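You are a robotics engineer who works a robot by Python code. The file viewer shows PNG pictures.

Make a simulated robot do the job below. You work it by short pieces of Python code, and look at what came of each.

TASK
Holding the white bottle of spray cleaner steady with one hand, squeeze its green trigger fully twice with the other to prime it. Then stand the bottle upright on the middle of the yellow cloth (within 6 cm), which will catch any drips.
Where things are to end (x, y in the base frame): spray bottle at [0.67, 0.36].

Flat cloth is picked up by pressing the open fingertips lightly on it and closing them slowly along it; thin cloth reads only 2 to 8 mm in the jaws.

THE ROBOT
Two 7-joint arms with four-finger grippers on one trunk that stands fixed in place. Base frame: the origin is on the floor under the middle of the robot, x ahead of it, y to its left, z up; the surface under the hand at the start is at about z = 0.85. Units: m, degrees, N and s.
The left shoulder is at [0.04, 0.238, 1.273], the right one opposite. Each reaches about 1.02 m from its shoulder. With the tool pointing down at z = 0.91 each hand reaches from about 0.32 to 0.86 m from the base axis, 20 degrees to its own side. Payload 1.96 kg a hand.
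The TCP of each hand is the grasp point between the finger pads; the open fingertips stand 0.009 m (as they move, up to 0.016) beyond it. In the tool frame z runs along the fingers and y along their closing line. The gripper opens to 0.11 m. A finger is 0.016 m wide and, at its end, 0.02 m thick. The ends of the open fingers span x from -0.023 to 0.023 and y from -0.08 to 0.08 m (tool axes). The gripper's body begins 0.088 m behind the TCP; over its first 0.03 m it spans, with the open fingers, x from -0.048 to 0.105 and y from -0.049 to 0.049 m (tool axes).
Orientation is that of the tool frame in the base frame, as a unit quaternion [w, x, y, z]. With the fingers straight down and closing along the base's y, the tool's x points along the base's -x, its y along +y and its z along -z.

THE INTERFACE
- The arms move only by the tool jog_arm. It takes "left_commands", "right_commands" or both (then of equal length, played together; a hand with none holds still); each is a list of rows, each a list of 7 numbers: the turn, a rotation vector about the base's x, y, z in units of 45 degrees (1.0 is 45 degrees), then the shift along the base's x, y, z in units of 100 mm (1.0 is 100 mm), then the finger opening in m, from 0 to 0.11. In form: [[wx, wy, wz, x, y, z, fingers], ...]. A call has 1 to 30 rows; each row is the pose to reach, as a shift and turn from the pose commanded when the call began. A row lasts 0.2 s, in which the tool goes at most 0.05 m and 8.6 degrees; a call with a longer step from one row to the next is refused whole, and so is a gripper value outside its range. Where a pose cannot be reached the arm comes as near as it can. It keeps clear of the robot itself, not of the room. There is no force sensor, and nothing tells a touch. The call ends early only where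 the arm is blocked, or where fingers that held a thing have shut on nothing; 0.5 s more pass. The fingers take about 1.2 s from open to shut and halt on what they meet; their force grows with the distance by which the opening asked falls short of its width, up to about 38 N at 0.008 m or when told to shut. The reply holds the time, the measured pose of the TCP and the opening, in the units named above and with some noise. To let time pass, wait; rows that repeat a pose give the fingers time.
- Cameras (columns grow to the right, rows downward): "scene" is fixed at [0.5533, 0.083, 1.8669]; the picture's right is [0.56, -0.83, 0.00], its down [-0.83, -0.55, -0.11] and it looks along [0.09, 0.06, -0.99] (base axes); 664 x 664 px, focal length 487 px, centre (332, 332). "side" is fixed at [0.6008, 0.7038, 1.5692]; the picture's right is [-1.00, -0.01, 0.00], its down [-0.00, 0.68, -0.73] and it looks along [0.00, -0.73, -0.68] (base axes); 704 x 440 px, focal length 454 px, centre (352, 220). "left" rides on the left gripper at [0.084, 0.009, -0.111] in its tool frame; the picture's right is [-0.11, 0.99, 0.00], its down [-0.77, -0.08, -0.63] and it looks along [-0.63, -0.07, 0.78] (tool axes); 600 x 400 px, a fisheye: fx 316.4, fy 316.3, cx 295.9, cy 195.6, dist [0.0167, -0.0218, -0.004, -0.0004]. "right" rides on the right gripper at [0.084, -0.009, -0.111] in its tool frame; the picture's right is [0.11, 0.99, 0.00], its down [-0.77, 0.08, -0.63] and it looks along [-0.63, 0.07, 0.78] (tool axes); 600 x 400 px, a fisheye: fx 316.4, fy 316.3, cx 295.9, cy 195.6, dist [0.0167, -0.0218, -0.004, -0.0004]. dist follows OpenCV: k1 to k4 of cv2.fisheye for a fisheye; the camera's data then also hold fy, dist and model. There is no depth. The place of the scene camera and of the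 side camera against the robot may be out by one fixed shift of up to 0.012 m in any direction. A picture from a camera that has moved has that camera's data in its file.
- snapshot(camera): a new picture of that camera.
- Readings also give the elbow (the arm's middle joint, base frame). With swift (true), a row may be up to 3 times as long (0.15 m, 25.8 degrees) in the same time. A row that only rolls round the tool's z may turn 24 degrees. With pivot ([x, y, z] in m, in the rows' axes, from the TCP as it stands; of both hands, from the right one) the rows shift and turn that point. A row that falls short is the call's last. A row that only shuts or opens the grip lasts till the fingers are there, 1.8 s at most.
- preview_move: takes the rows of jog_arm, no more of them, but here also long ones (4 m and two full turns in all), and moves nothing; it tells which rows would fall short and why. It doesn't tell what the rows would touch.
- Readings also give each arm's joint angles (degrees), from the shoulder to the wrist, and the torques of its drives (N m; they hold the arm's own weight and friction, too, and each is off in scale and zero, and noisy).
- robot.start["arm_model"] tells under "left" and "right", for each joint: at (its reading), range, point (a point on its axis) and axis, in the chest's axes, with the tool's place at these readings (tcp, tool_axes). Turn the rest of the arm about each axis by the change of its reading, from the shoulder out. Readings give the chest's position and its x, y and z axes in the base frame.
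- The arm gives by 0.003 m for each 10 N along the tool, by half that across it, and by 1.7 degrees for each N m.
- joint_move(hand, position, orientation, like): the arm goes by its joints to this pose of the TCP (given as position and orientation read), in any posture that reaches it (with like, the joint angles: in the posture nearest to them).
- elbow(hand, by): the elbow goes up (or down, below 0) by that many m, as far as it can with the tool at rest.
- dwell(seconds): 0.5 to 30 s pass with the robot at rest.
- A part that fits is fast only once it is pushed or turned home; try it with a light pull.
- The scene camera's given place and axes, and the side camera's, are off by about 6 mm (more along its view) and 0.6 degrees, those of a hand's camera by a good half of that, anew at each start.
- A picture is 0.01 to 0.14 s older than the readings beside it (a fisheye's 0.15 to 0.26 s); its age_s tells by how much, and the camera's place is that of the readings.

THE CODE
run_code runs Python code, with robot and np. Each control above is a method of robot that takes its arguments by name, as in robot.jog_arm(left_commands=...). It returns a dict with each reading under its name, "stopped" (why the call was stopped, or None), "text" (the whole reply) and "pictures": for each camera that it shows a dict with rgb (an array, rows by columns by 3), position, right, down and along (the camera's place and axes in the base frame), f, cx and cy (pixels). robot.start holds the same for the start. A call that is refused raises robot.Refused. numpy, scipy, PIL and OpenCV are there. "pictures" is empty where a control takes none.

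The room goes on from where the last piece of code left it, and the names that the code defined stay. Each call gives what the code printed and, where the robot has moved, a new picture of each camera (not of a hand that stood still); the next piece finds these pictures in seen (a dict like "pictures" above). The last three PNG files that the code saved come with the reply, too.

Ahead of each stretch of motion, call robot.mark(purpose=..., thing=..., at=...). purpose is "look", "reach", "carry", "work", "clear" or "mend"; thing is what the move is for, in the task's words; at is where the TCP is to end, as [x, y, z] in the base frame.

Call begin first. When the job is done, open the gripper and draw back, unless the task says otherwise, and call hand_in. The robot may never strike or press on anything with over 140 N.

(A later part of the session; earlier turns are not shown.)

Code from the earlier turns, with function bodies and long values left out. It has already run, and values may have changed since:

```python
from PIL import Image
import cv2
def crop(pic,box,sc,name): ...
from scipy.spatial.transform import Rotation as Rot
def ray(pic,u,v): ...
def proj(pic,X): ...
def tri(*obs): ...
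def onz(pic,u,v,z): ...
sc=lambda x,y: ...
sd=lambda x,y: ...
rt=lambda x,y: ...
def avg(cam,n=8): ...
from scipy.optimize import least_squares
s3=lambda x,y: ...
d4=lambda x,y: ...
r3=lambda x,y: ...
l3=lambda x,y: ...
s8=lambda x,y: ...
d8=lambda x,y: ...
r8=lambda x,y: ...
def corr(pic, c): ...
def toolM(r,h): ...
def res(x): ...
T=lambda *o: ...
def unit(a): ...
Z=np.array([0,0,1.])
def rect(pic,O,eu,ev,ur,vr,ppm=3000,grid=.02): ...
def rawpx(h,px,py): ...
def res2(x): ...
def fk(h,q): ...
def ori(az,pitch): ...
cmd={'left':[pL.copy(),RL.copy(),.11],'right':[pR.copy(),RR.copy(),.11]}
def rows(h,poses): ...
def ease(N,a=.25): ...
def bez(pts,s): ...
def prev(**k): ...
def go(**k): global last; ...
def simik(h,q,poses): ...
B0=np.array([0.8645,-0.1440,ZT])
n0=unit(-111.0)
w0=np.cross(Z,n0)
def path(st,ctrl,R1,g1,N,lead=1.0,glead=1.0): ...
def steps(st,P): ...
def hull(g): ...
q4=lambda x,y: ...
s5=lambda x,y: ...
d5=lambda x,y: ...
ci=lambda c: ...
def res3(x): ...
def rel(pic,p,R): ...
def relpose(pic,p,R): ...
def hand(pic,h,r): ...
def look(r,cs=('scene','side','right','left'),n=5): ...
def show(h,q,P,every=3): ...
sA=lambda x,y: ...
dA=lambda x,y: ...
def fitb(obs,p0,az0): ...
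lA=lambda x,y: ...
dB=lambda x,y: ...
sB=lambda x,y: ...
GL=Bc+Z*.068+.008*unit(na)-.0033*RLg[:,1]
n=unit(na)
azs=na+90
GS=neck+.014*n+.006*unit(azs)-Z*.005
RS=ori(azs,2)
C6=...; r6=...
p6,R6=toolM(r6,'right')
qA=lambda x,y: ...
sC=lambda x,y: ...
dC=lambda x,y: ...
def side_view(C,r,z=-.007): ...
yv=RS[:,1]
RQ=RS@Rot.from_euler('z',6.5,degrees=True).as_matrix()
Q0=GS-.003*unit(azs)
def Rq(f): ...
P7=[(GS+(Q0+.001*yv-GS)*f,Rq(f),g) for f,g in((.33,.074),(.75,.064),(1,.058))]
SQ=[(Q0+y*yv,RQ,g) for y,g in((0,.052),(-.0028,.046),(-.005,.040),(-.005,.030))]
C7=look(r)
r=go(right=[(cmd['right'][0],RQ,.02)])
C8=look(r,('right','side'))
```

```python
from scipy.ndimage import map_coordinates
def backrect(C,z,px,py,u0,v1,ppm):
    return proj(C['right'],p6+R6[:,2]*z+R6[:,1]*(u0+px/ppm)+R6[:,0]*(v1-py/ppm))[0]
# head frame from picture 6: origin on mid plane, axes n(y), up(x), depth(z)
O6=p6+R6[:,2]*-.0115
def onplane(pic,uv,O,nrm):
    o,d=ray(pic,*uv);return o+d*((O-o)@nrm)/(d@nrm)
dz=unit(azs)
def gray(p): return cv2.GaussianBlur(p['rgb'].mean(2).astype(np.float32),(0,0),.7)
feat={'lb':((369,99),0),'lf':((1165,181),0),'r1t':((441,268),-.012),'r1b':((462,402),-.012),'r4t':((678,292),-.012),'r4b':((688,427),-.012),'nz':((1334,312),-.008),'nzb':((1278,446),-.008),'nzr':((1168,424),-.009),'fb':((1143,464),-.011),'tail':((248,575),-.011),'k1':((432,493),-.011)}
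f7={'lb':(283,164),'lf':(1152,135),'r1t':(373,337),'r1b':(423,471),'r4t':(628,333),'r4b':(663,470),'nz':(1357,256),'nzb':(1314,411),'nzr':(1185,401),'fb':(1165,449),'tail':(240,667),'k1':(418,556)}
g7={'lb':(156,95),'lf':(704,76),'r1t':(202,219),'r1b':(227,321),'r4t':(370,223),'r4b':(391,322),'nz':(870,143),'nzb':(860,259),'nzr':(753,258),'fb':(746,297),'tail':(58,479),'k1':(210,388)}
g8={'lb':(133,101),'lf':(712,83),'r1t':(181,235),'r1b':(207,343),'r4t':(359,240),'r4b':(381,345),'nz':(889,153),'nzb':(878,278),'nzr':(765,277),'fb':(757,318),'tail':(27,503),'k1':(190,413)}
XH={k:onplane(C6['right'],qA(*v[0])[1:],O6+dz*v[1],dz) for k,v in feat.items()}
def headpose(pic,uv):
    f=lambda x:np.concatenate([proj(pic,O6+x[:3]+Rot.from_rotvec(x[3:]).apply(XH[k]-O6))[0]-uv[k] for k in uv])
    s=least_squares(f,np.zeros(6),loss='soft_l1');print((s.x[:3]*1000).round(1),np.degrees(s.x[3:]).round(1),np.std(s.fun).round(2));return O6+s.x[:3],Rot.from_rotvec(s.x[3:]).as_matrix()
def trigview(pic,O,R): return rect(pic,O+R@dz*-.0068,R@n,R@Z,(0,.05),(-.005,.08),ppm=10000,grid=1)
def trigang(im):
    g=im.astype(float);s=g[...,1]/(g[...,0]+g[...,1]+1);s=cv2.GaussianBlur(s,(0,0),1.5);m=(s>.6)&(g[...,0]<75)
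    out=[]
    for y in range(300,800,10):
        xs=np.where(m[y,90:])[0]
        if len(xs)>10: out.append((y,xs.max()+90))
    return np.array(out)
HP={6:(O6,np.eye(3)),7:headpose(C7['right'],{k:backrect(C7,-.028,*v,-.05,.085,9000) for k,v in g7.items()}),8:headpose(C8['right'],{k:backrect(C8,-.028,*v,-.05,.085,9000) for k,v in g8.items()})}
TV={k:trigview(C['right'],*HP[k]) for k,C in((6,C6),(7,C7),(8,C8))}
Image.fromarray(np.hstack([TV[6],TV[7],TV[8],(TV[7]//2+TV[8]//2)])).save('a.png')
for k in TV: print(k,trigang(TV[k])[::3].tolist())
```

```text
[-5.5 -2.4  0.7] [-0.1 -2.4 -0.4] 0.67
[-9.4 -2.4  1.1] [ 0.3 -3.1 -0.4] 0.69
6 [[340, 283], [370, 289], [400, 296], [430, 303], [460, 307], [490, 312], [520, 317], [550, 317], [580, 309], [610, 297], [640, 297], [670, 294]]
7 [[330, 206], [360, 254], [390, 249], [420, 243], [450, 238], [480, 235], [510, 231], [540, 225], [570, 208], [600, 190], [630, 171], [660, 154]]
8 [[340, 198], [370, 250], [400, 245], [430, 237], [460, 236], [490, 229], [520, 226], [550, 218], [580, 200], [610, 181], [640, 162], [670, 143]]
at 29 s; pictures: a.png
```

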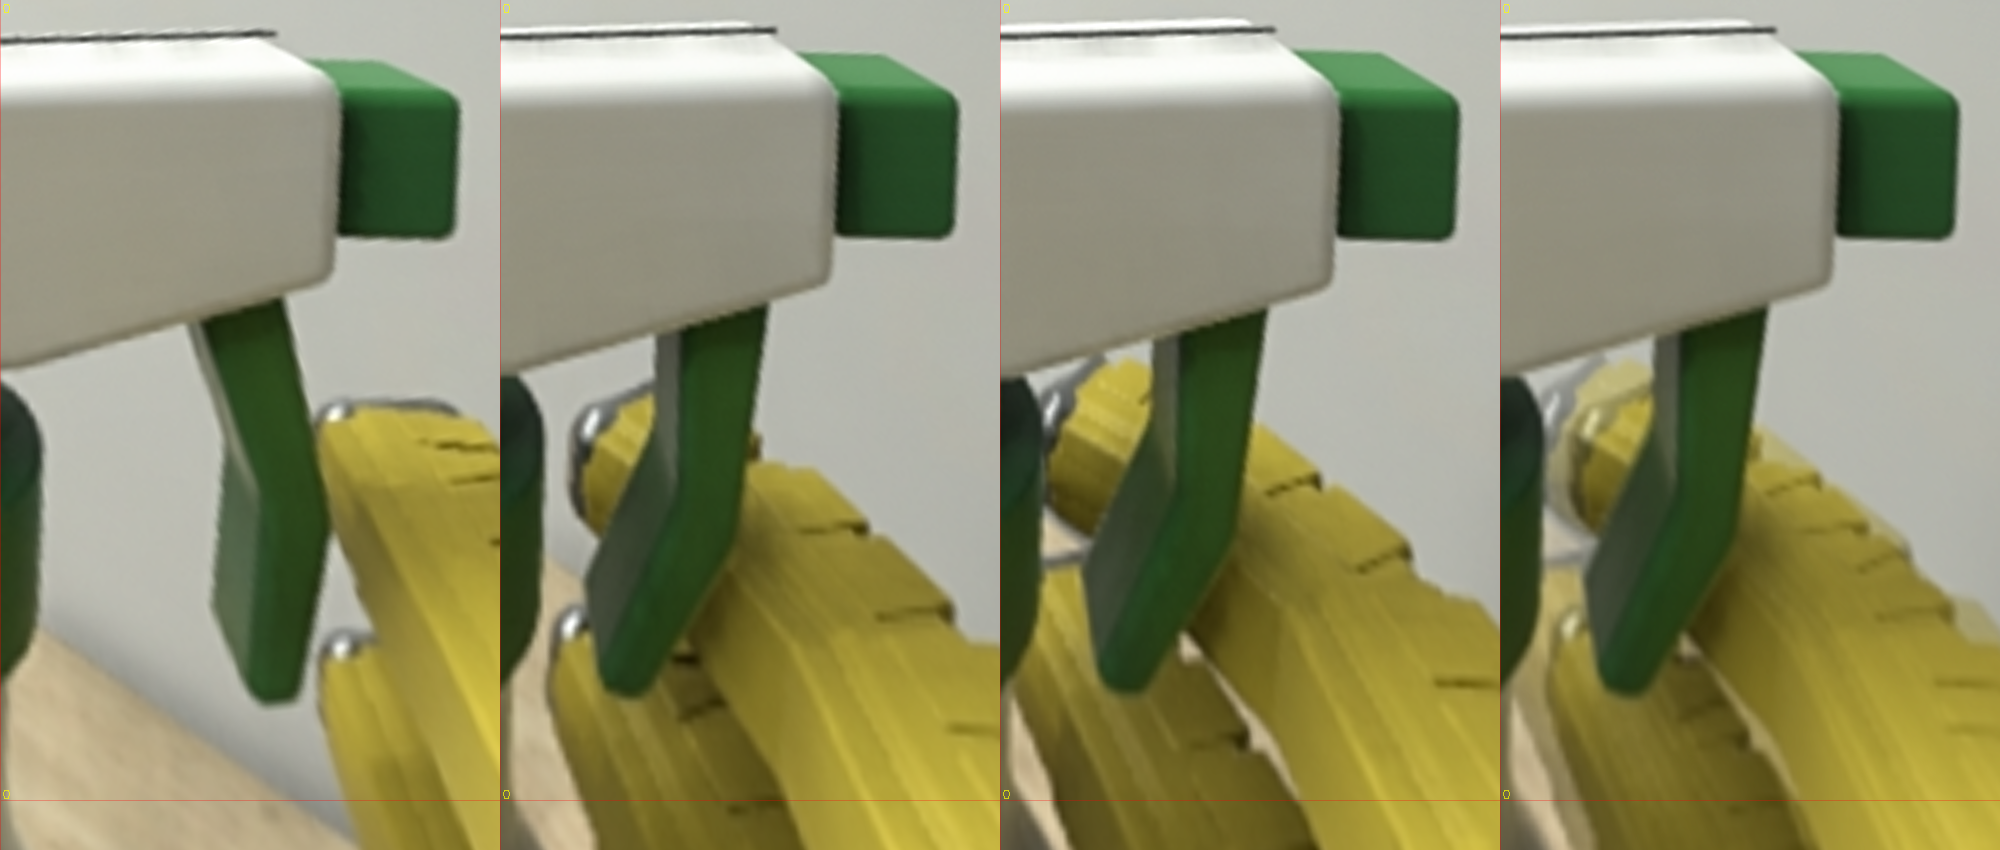

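```python
Q1=Q0-.0025*unit(azs)
P9=[(Q0-.005*yv,RQ,.042),(Q0-.004*yv,RQ,.056),(Q0-.0015*yv,RQ,.072),(Q1+.001*yv,RQ,.072),(Q1+.002*yv,RQ,.072)]
robot.mark(purpose='work',thing='green trigger',at=[float(v) for v in P9[-1][0]])
r=go(right=P9);r9=r;C9=look(r,('right','side'))
Image.fromarray(np.hstack([rect(C['right'],p6+R6[:,2]*-.014,R6[:,1],R6[:,0],(-.07,.06),(-.05,.085),ppm=7000,grid=.01) for C in(C6,C9)])).save('b.png')
```

```text
right err mm [-0.   1.2 -0.6] deg [-0.43  0.   -0.11]
time: 30.6
left_position: [0.6827, 0.0178, 0.9954]
left_orientation: [0.39, 0.595, -0.434, 0.552]
left_grip_width: 0.0554
left_joint angles: [46.5, 31.2, -56.5, 85.3, -60.8, 35.3, -85.2]
left_joint torques: [30.02, 2.29, 11.25, 9.94, 1.64, -0.26, -0.44]
left_elbow: [0.3374, 0.4437, 1.0151]
right_position: [0.6857, 0.0062, 1.1224]
right_orientation: [-0.147, 0.716, 0.077, 0.678]
right_grip_width: 0.0723
right_joint angles: [77.0, 26.6, -96.6, 115.3, 9.1, -85.1, -53.5]
right_joint torques: [31.45, 0.79, 11.35, 4.29, -1.2, -0.37, 0.02]
right_elbow: [0.436, -0.4063, 1.1746]
right joints allow a turn about the tool's z of: [220.0, -170.0]
chest position: [0.0006, -0.0002, 1.2738]
chest axes: [[1.0, 0.0, -0.0002], [0.0, 1.0, 0.0], [0.0002, 0.0, 1.0]]
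at 31 s; pictures: scene, right, left, side, b.png
```

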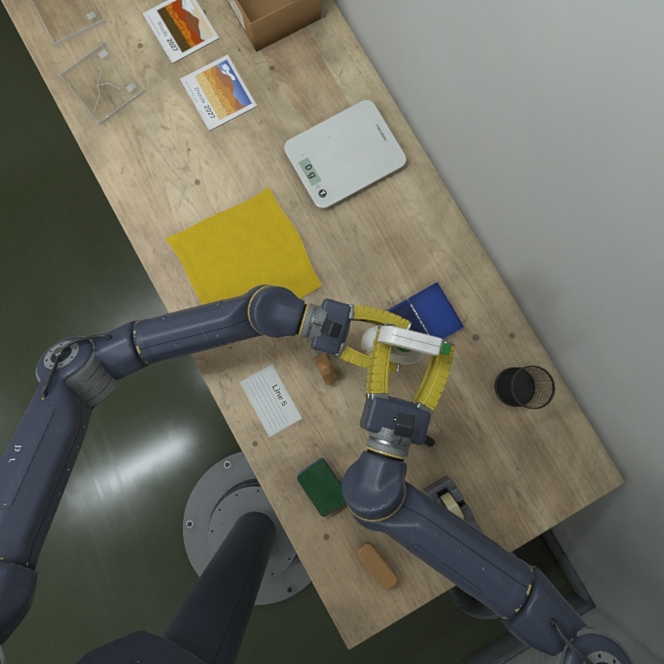

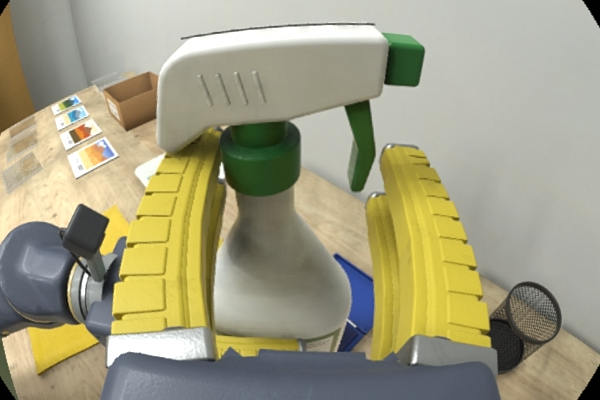

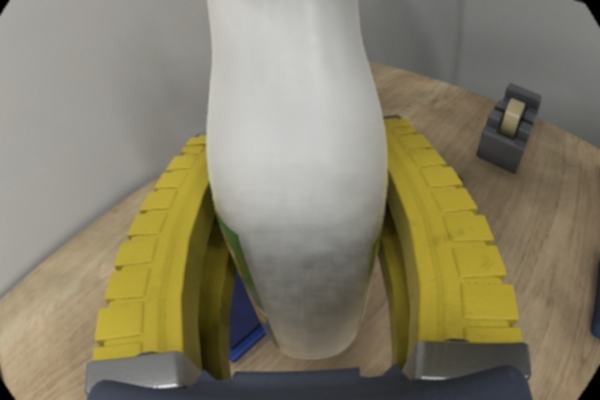

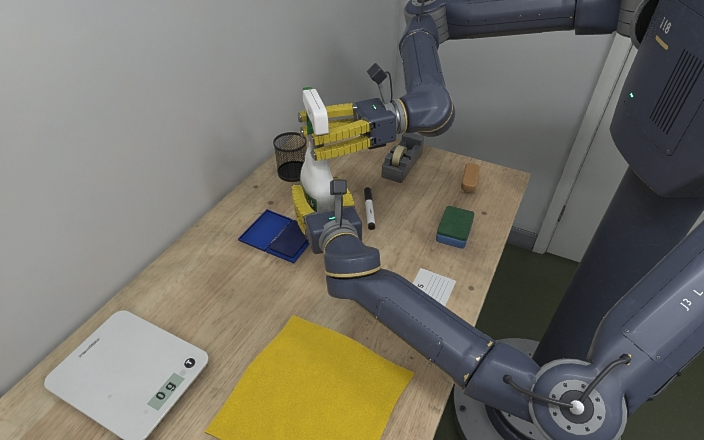

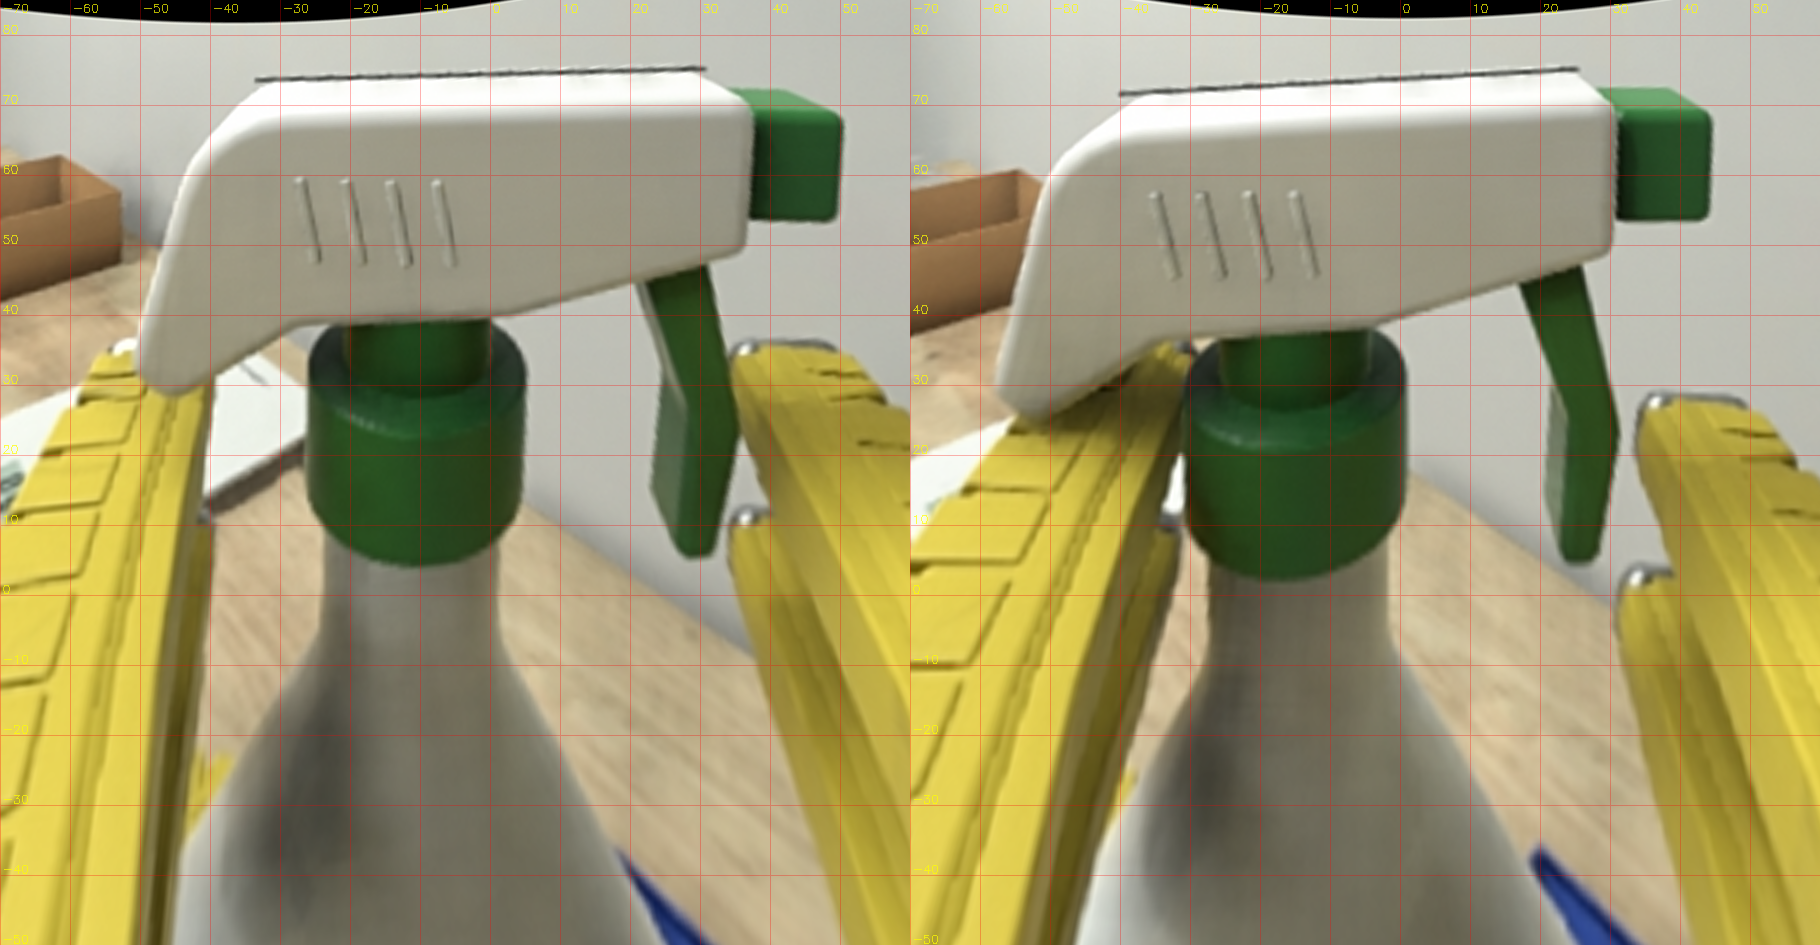

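```python
Q2=Q1-.002*unit(azs)-Z*.001
P10=[((Q1+Q2)/2+.001*yv,RQ,.062),(Q2-.002*yv,RQ,.054),(Q2-.005*yv,RQ,.046),(Q2-.0075*yv,RQ,.038),(Q2-.0075*yv,RQ,.028)]
robot.mark(purpose='work',thing='green trigger',at=[float(v) for v in P10[-1][0]])
r=go(right=P10);r10=r;C10=look(r,('right','side'))
Image.fromarray(np.hstack([rect(C['right'],p6+R6[:,2]*-.028,R6[:,1],R6[:,0],(-.05,.05),(-.02,.085),ppm=9000,grid=.01) for C in(C10,C8)])).save('b.png')
```

```text
right err mm [0.6 0.3 0.1] deg [ 0.18  0.27 -0.28]
time: 32.1
left_position: [0.6834, 0.0181, 0.9956]
left_orientation: [0.386, 0.593, -0.437, 0.555]
left_grip_width: 0.0547
left_joint angles: [46.4, 31.3, -56.6, 85.7, -61.1, 34.7, -85.2]
left_joint torques: [30.39, 3.79, 11.72, 8.76, 1.74, -0.54, -0.1]
left_elbow: [0.3361, 0.4462, 1.0148]
right_position: [0.6814, 0.0137, 1.1221]
right_orientation: [-0.15, 0.717, 0.072, 0.677]
right_grip_width: 0.0475
right_joint angles: [76.2, 25.5, -95.9, 115.4, 9.5, -86.7, -53.2]
right_joint torques: [30.96, 0.51, 11.39, 4.52, -1.23, -0.61, -0.13]
right_elbow: [0.4392, -0.3988, 1.1731]
right joints allow a turn about the tool's z of: [210.0, -170.0]
chest position: [0.0006, -0.0002, 1.2738]
chest axes: [[1.0, 0.0, -0.0003], [0.0, 1.0, 0.0], [0.0003, 0.0, 1.0]]
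at 32 s; pictures: scene, right, left, side, b.png
```

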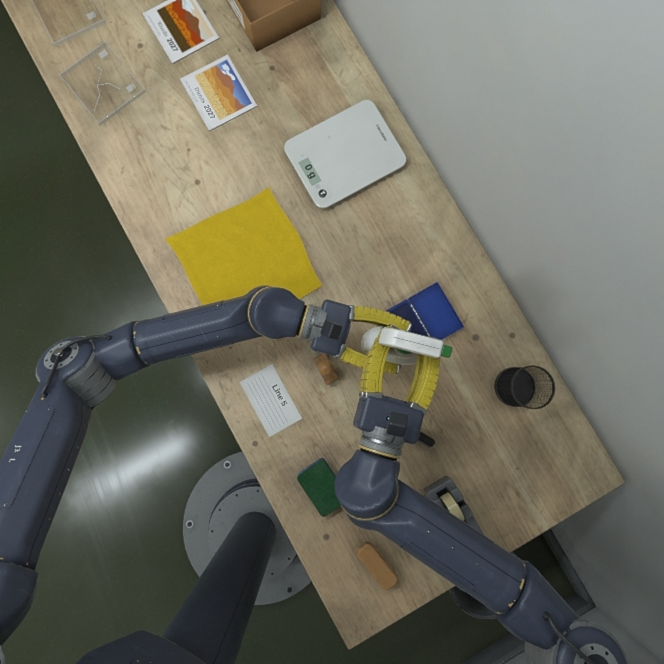

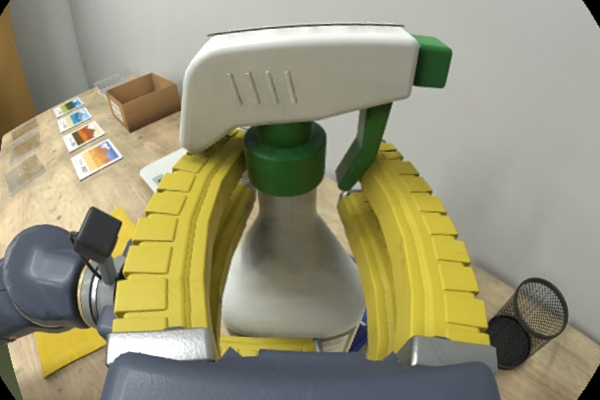

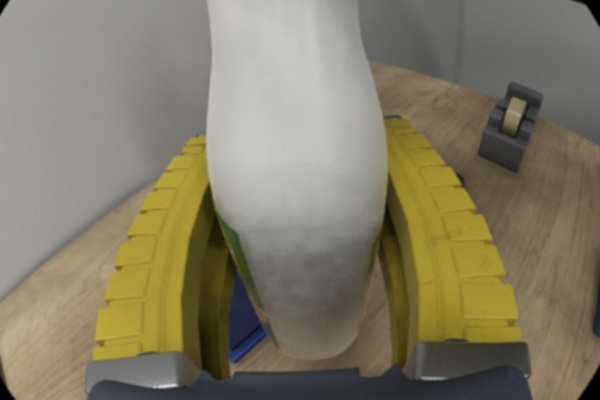

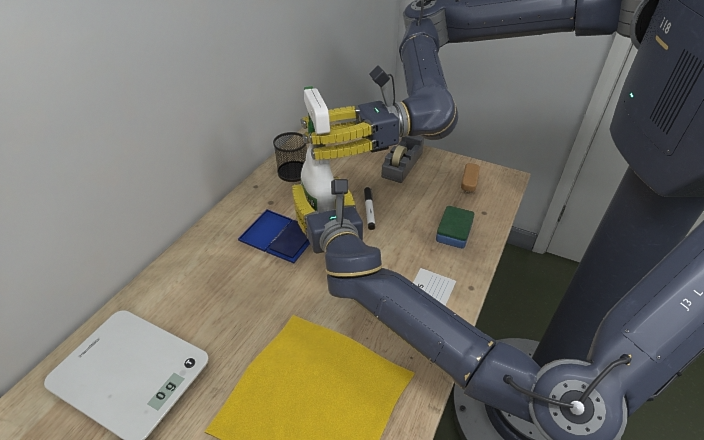

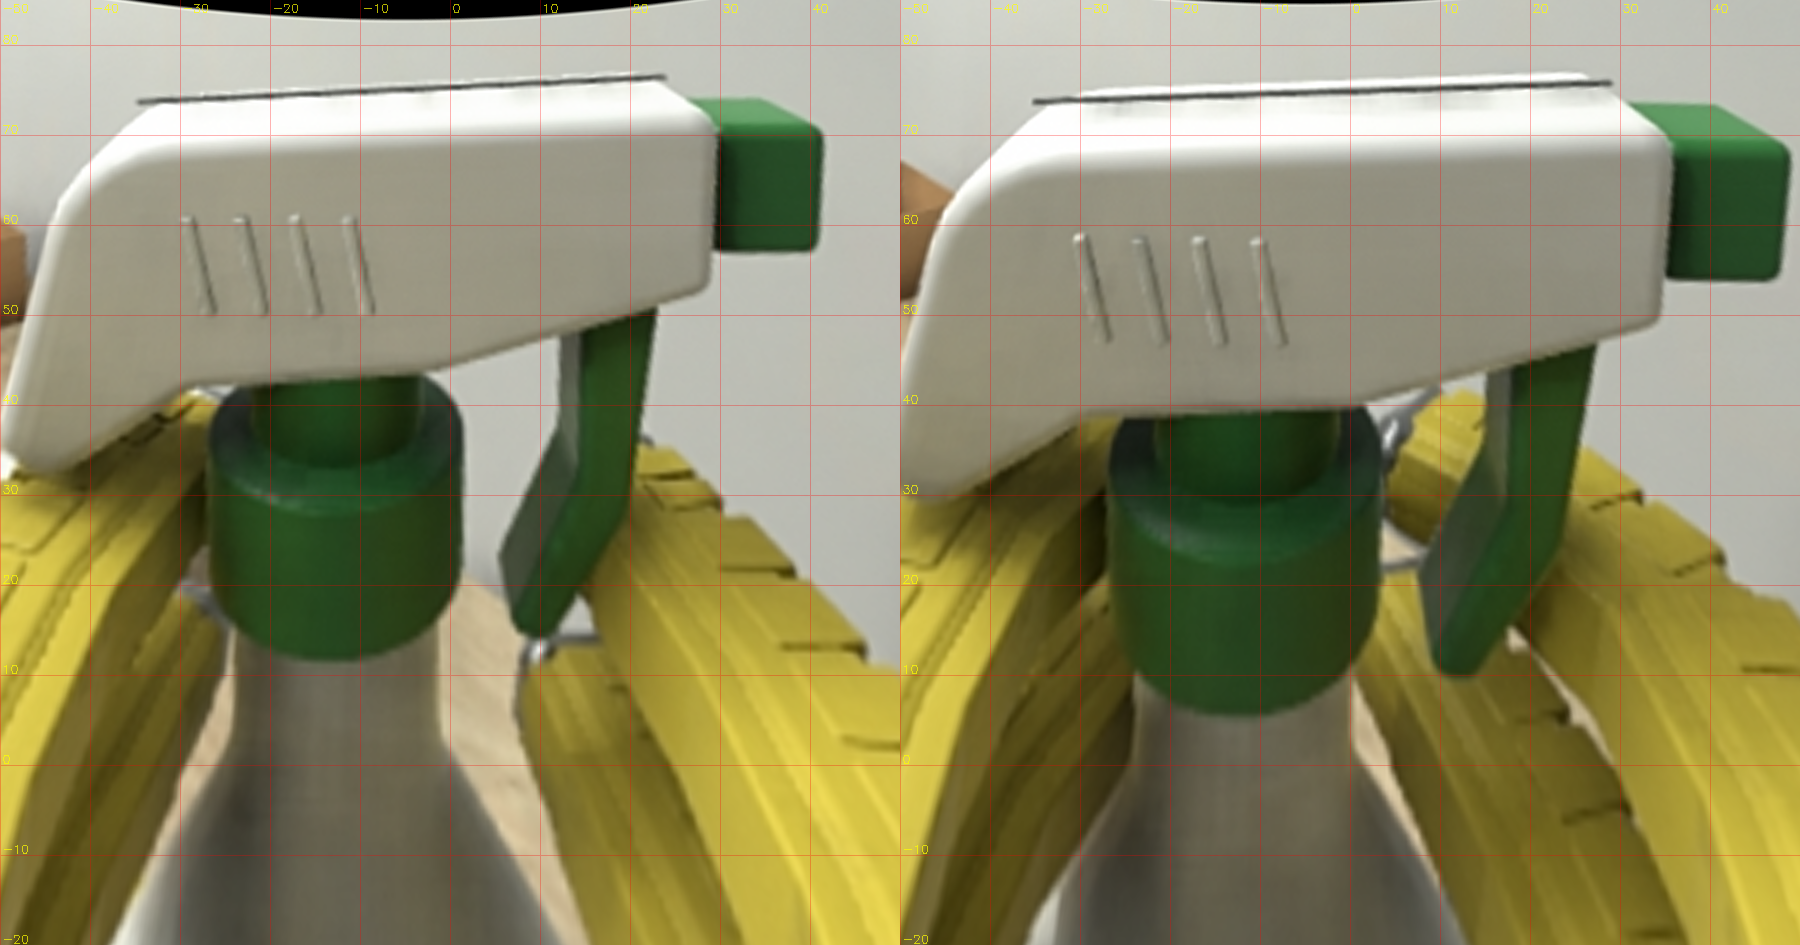

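```python
g10={'lb':(137,102),'lf':(667,77),'r1t':(188,217),'r1b':(211,314),'r4t':(349,218),'r4b':(369,314),'nz':(823,137),'nzb':(816,249),'nzr':(714,249),'fb':(708,288),'tail':(44,473),'k1':(186,383)}
HP[10]=headpose(C10['right'],{k:backrect(C10,-.028,*v,-.05,.085,9000) for k,v in g10.items()})
TV[10]=trigview(C10['right'],*HP[10])
Image.fromarray(np.hstack([TV[6],TV[8],TV[10],(TV[10]//2+TV[8]//2)])).save('a.png')
for k in(7,8,10): print(k,[p for p in trigang(TV[k]).tolist() if p[0] in(400,460,520,580,640,670)])
```

```text
[-4.5  0.7 -0.3] [-0.7 -1.2  0.7] 0.62
7 [[400, 248], [460, 238], [520, 228], [580, 201], [640, 166], [670, 148]]
8 [[400, 245], [460, 236], [520, 226], [580, 200], [640, 162], [670, 143]]
10 [[400, 246], [460, 235], [520, 229], [580, 202], [640, 164], [670, 147]]
at 32 s; pictures: a.png
```

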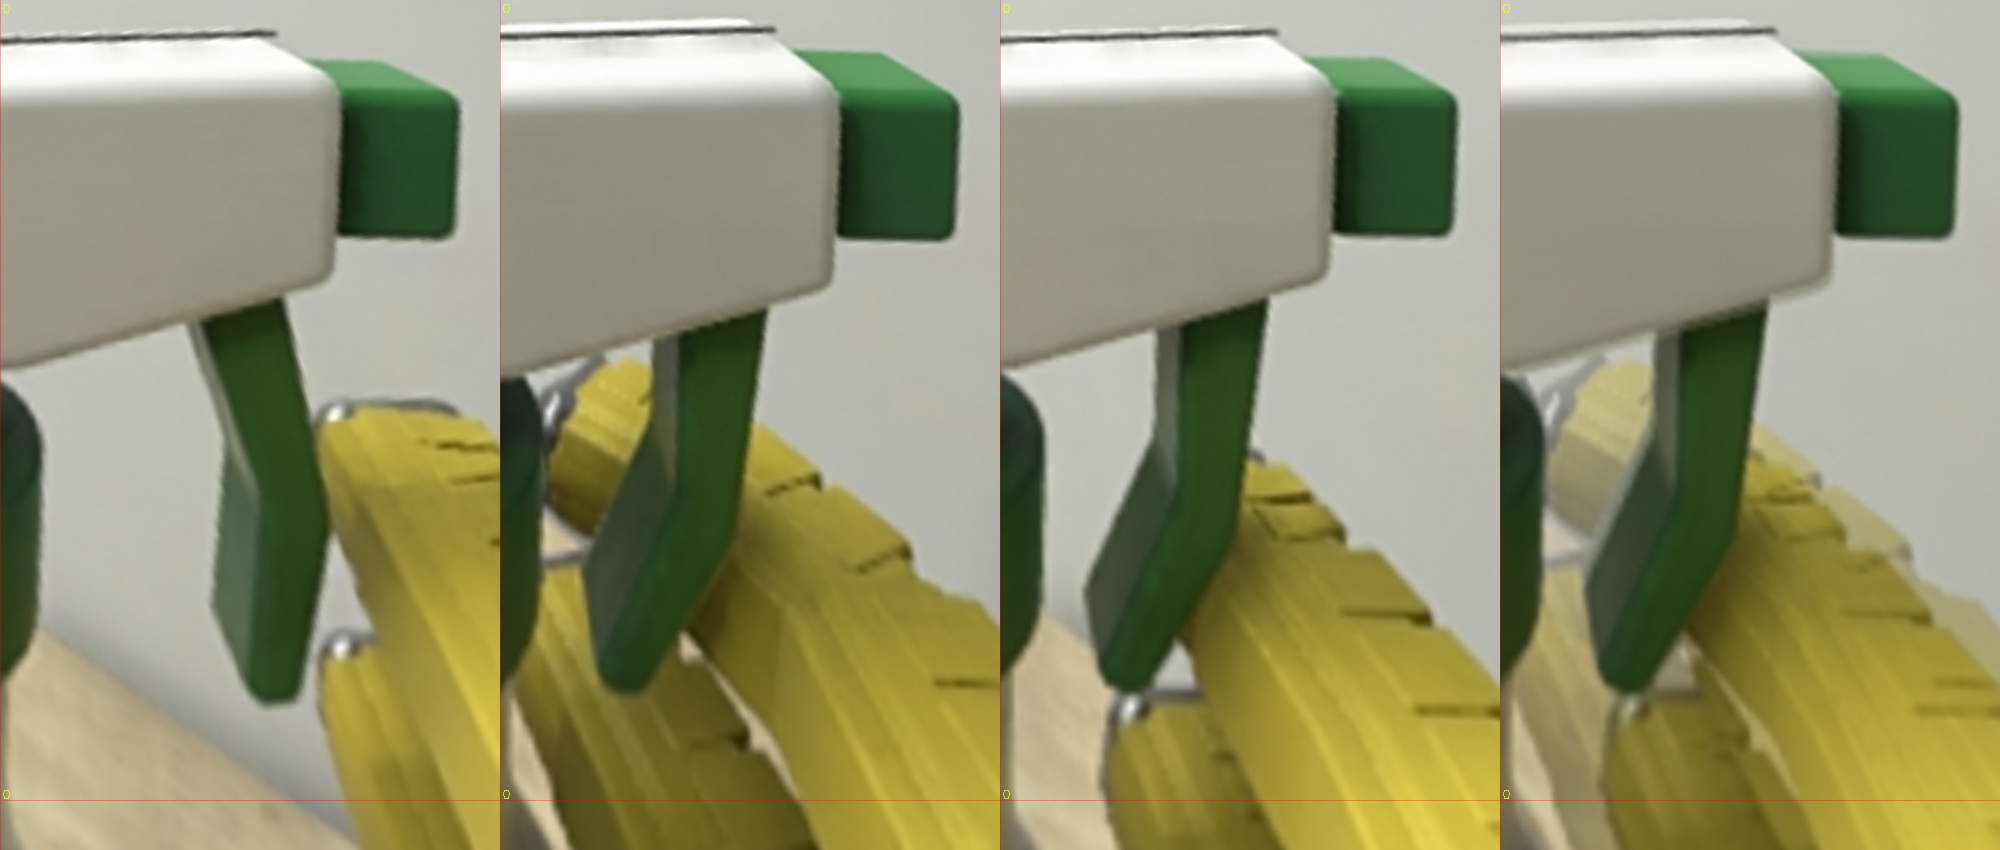

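```python
P11=[(Q2-.0075*yv,RQ,.058),(Q2-.0065*yv,RQ,.072),(Q2-.004*yv,RQ,.084),(Q2-.002*yv-.002*unit(azs),RQ,.084)]
E=Q2-.12*unit(azs)+.05*n-Z*.003
P11+=path(P11[-1],[Q2-.08*unit(azs)-.002*yv-Z*.002,E],ori(azs+8,2),.084,8)
t=robot.preview_move(right_commands=rows('right',P11))['text'];print(t,steps(cmd['right'],P11))
if 'every row is in reach' in t:
    robot.mark(purpose='clear',thing='green trigger',at=[float(v) for v in E])
    r=go(right=P11);r11=r;C11=look(r)
    crop(C11['right'],(130,0,400,330),4,'a.png')
    crop(C11['scene'],(300,290,500,410),7,'b.png')
    crop(C11['side'],(260,70,400,260),6,'c.png')
```

```text
every row is in reach (np.float64(0.02324820781623108), np.float64(1.746512010397181))
right err mm [-0.7  0.5 -0.7] deg [ 0.07 -0.07 -0.1 ]
time: 35.7
left_position: [0.6837, 0.0189, 0.9948]
left_orientation: [0.391, 0.595, -0.435, 0.552]
left_grip_width: 0.0554
left_joint angles: [46.5, 31.2, -56.5, 85.4, -60.8, 35.3, -85.2]
left_joint torques: [30.98, 2.88, 10.72, 10.08, 1.48, -0.41, -0.39]
left_elbow: [0.3387, 0.4439, 1.0157]
right_position: [0.5846, -0.0787, 1.1183]
right_orientation: [-0.159, 0.7, 0.164, 0.677]
right_grip_width: 0.0846
right_joint angles: [78.4, 43.3, -104.4, 134.7, -0.8, -80.3, -57.7]
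right_joint torques: [26.38, 2.44, 10.1, 5.25, -1.12, -0.44, 0.02]
right_elbow: [0.3751, -0.52, 1.1958]
right joints allow a turn about the tool's z of: [310.0, -160.0]
chest position: [0.0006, -0.0002, 1.2738]
chest axes: [[1.0, 0.0, -0.0002], [0.0, 1.0, 0.0], [0.0002, 0.0, 1.0]]
at 36 s; pictures: scene, right, left, side, a.png, b.png, c.png
```

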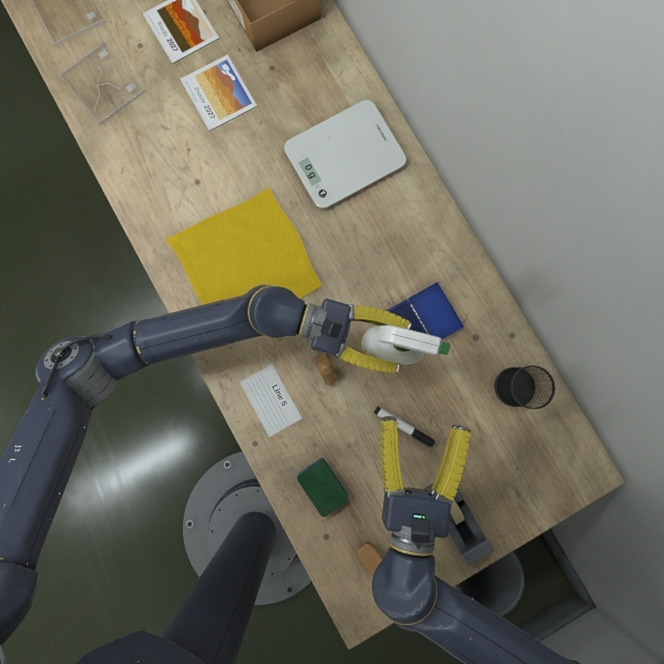

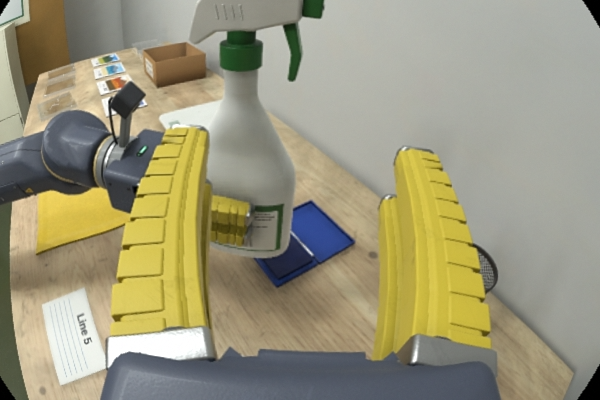

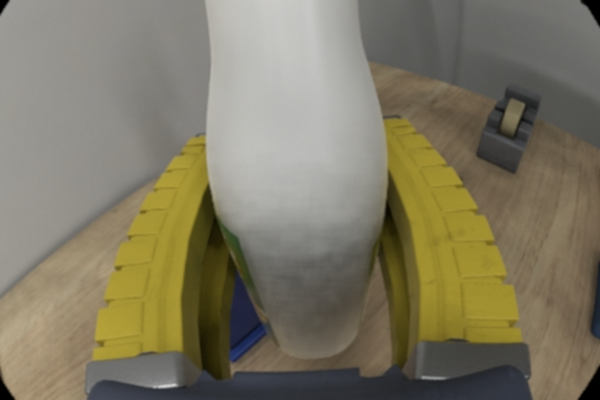

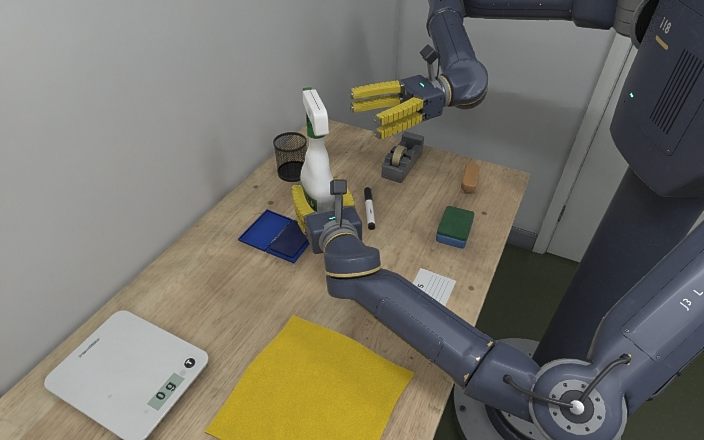

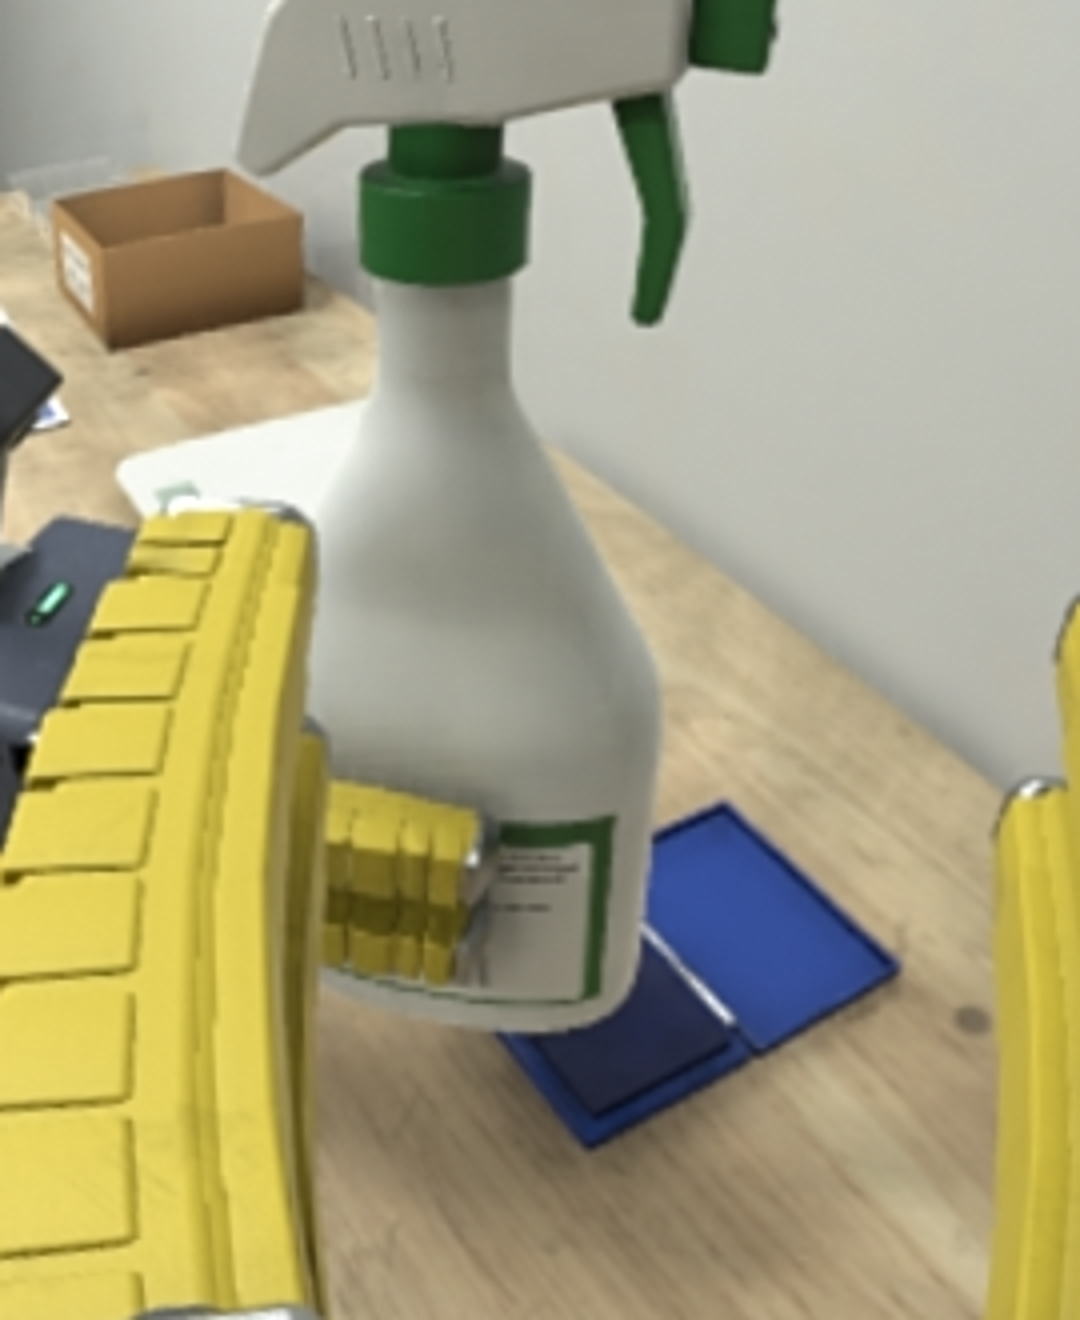

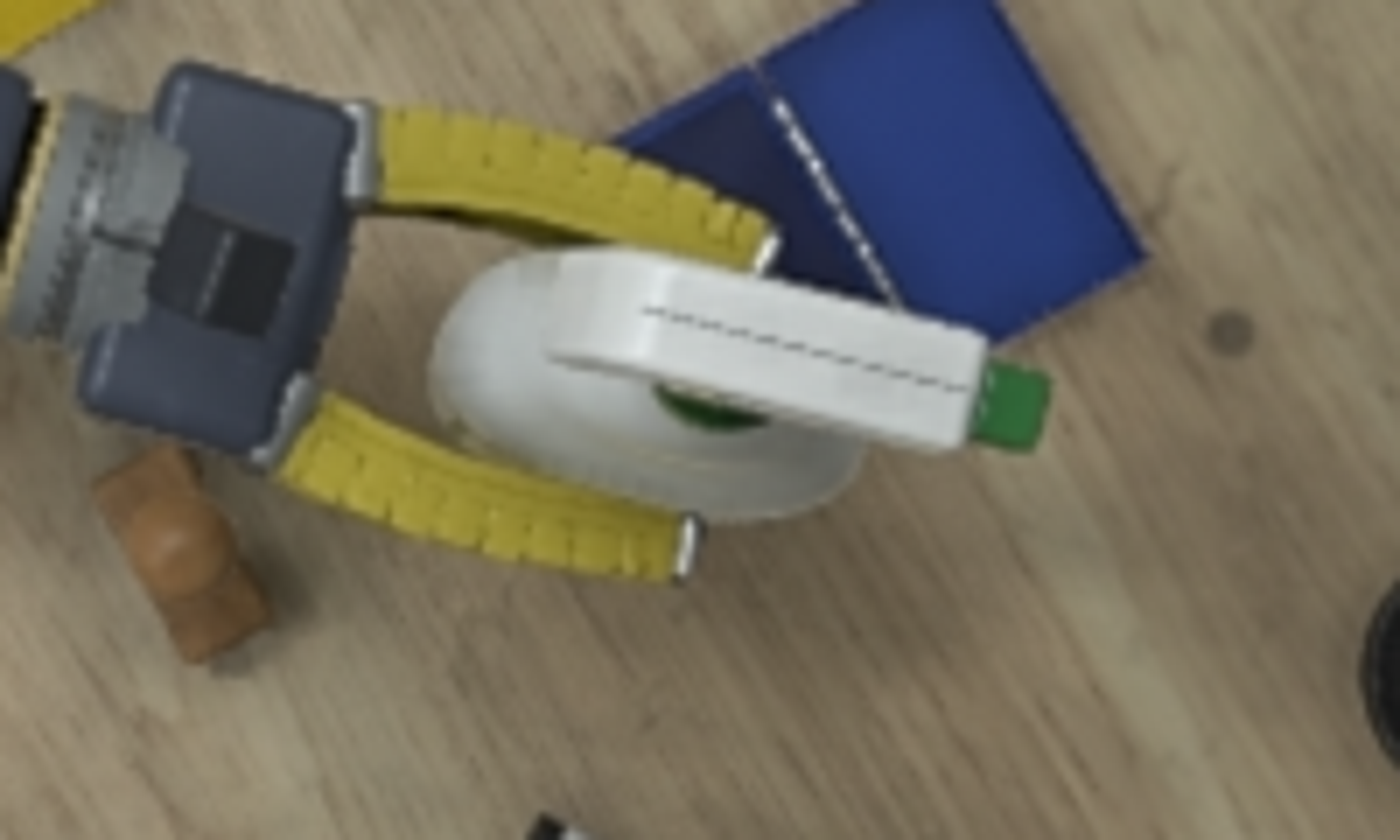

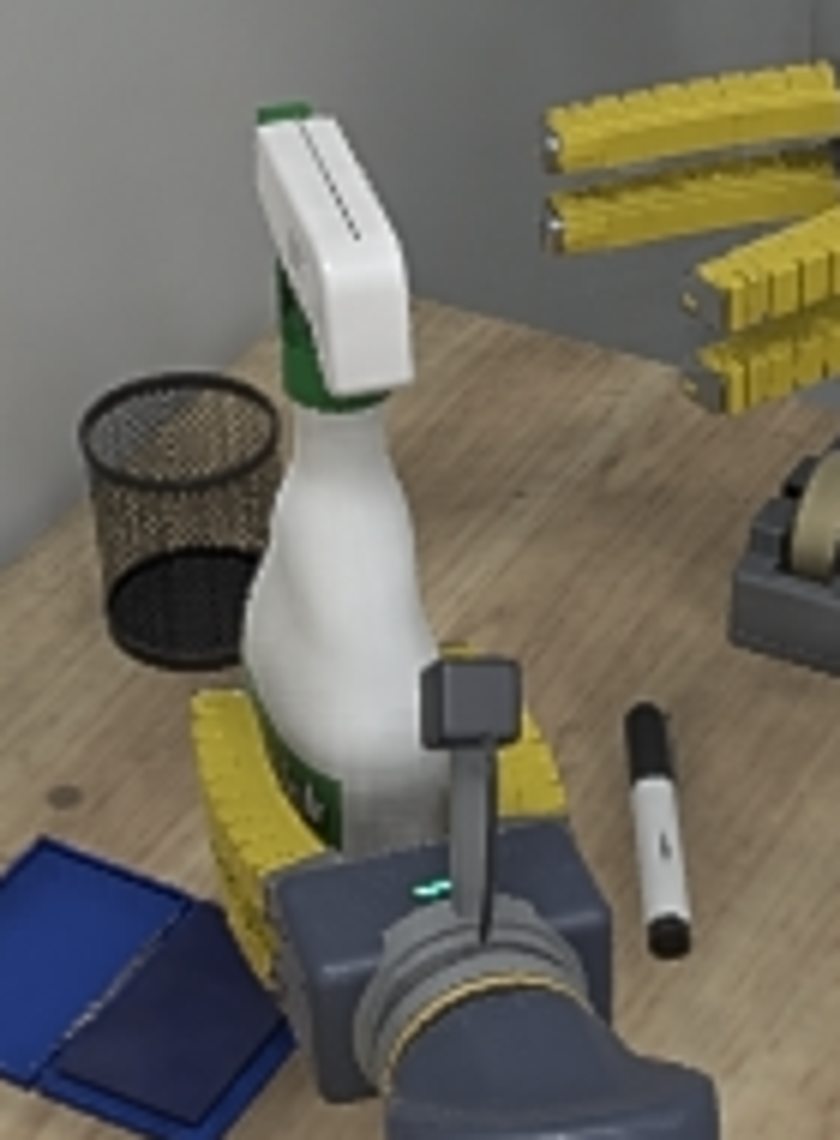

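```python
sD=lambda x,y:(C11['scene'],300+x/7-.5,290+y/7-.5);dD=lambda x,y:(C11['side'],260+x/6-.5,70+y/6-.5)
lb,e_=tri(sD(642,310),dD(360,241));lf,e2_=tri(sD(975,389),dD(300,120))
lb0=T(s8(690,225),d8(188,222))[0];lf0=T(s8(905,502),d8(333,97))[0]
print(lb,lf,e_,e2_,lb0,lf0)
pl,Rl=toolM(r11,'left')
for nm,a,b in(('now',lb,lf),('start',lb0,lf0)): print(nm,'az',np.degrees(np.arctan2(*(b-a)[1::-1])),'slope',np.degrees(np.arcsin((b-a)[2]/np.linalg.norm(b-a))))
top=lb+(lf-lb)*.385;top0=lb0+(lf0-lb0)*.385
print('top rel L tcp: n',(top-pl)@n,'side',(top-pl)@unit(azs),'lift',top[2]-top0[2],'tool roll',np.degrees(np.arcsin(Rl[2,1])),'pitch',np.degrees(np.arcsin(-Rl[2,2])))
print('start top rel B0',(top0-B0)@n0,(top0-B0)@w0)
Ob=np.array([*(pl-.009*n)[:2],.929])
Image.fromarray(rect(C11['right'],Ob-.004*unit(azs),n,Z,(-.07,.07),(-.04,.27),ppm=3600,grid=.01)).save('a.png')
```

```text
[0.6659 0.0451 1.1915] [ 0.6877 -0.0171  1.1954] [0.0004, 0.0004] [0.0006, 0.0006] [ 0.8725 -0.1189  1.1158] [ 0.8478 -0.1806  1.1189]
now az -70.68533866868698 slope 3.386353032764746
start az -111.81741836537451 slope 2.67058830205339
top rel L tcp: n -0.005121458097982249 side -0.008205993233643991 lift 0.07600800000000008 tool roll -0.8558890939671914 pitch 4.910155987717279
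start top rel B0 -0.000715176044013309 -0.0018914237299107663
at 36 s; pictures: a.png
```

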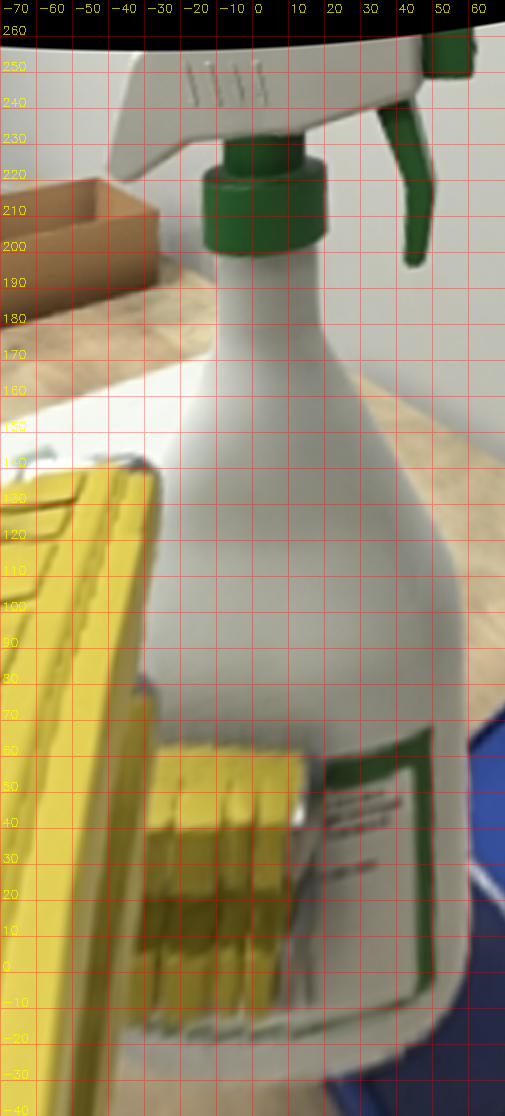

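```python
Image.fromarray(rect(C11['right'],pl,n,Z,(-.40,.08),(-.12,.13),ppm=2800,grid=.02)).save('a.png')
naf=-60;RF=ori(naf,5.5)@Rot.from_euler('z',.6-2.0,degrees=True).as_matrix()
GF=np.array([.671,.364,GL[2]-.074])+.005*unit(naf)
P12=path(cmd['left'],[GL+[-.004,.16,.005],GF+[0,0,.08],GF+[0,0,.045],GF+Z*.004],RF,.045,17,lead=.8)+[(GF+Z*.002,RF,.045),(GF,RF,.045)]
print(steps(cmd['left'],P12));print(np.array([p[0] for p in P12]).round(3))
show('left',r11['left_joint angles'],P12,5)
print(robot.preview_move(left_commands=rows('left',P12))['text'])
```

```text
(np.float64(0.048025878723484045), np.float64(1.1220326451038953))
[[0.683 0.024 0.997]
 [0.683 0.042 0.998]
 [0.682 0.071 0.998]
 [0.681 0.113 0.999]
 [0.679 0.161 0.999]
 [0.678 0.205 0.998]
 [0.677 0.245 0.995]
 [0.676 0.278 0.991]
 [0.675 0.306 0.986]
 [0.674 0.327 0.979]
 [0.674 0.343 0.971]
 [0.674 0.352 0.961]
 [0.674 0.358 0.95 ]
 [0.674 0.359 0.94 ]
 [0.674 0.36  0.933]
 [0.674 0.36  0.929]
 [0.674 0.36  0.927]
 [0.674 0.36  0.925]
 [0.674 0.36  0.923]]
   l [ 41.  43. -48.  86. -55.  45. -93.] elb [0.28 0.52 1.03] wr [0.59 0.37 1.02] 0.0
   l [  35.   51.  -40.   76.  -49.   59. -107.] elb [0.23 0.57 1.05] wr [0.57 0.53 1.  ] 0.0
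   l [  32.   50.  -38.   69.  -48.   63. -114.] elb [0.22 0.56 1.03] wr [0.56 0.56 0.95] 0.0
   l [  32.   49.  -39.   68.  -48.   64. -116.] elb [0.23 0.56 1.03] wr [0.56 0.56 0.94] 0.0
   max step [2. 3. 3. 2. 2. 4. 3.]
every row is in reach
at 36 s; pictures: scene, side, a.png
```

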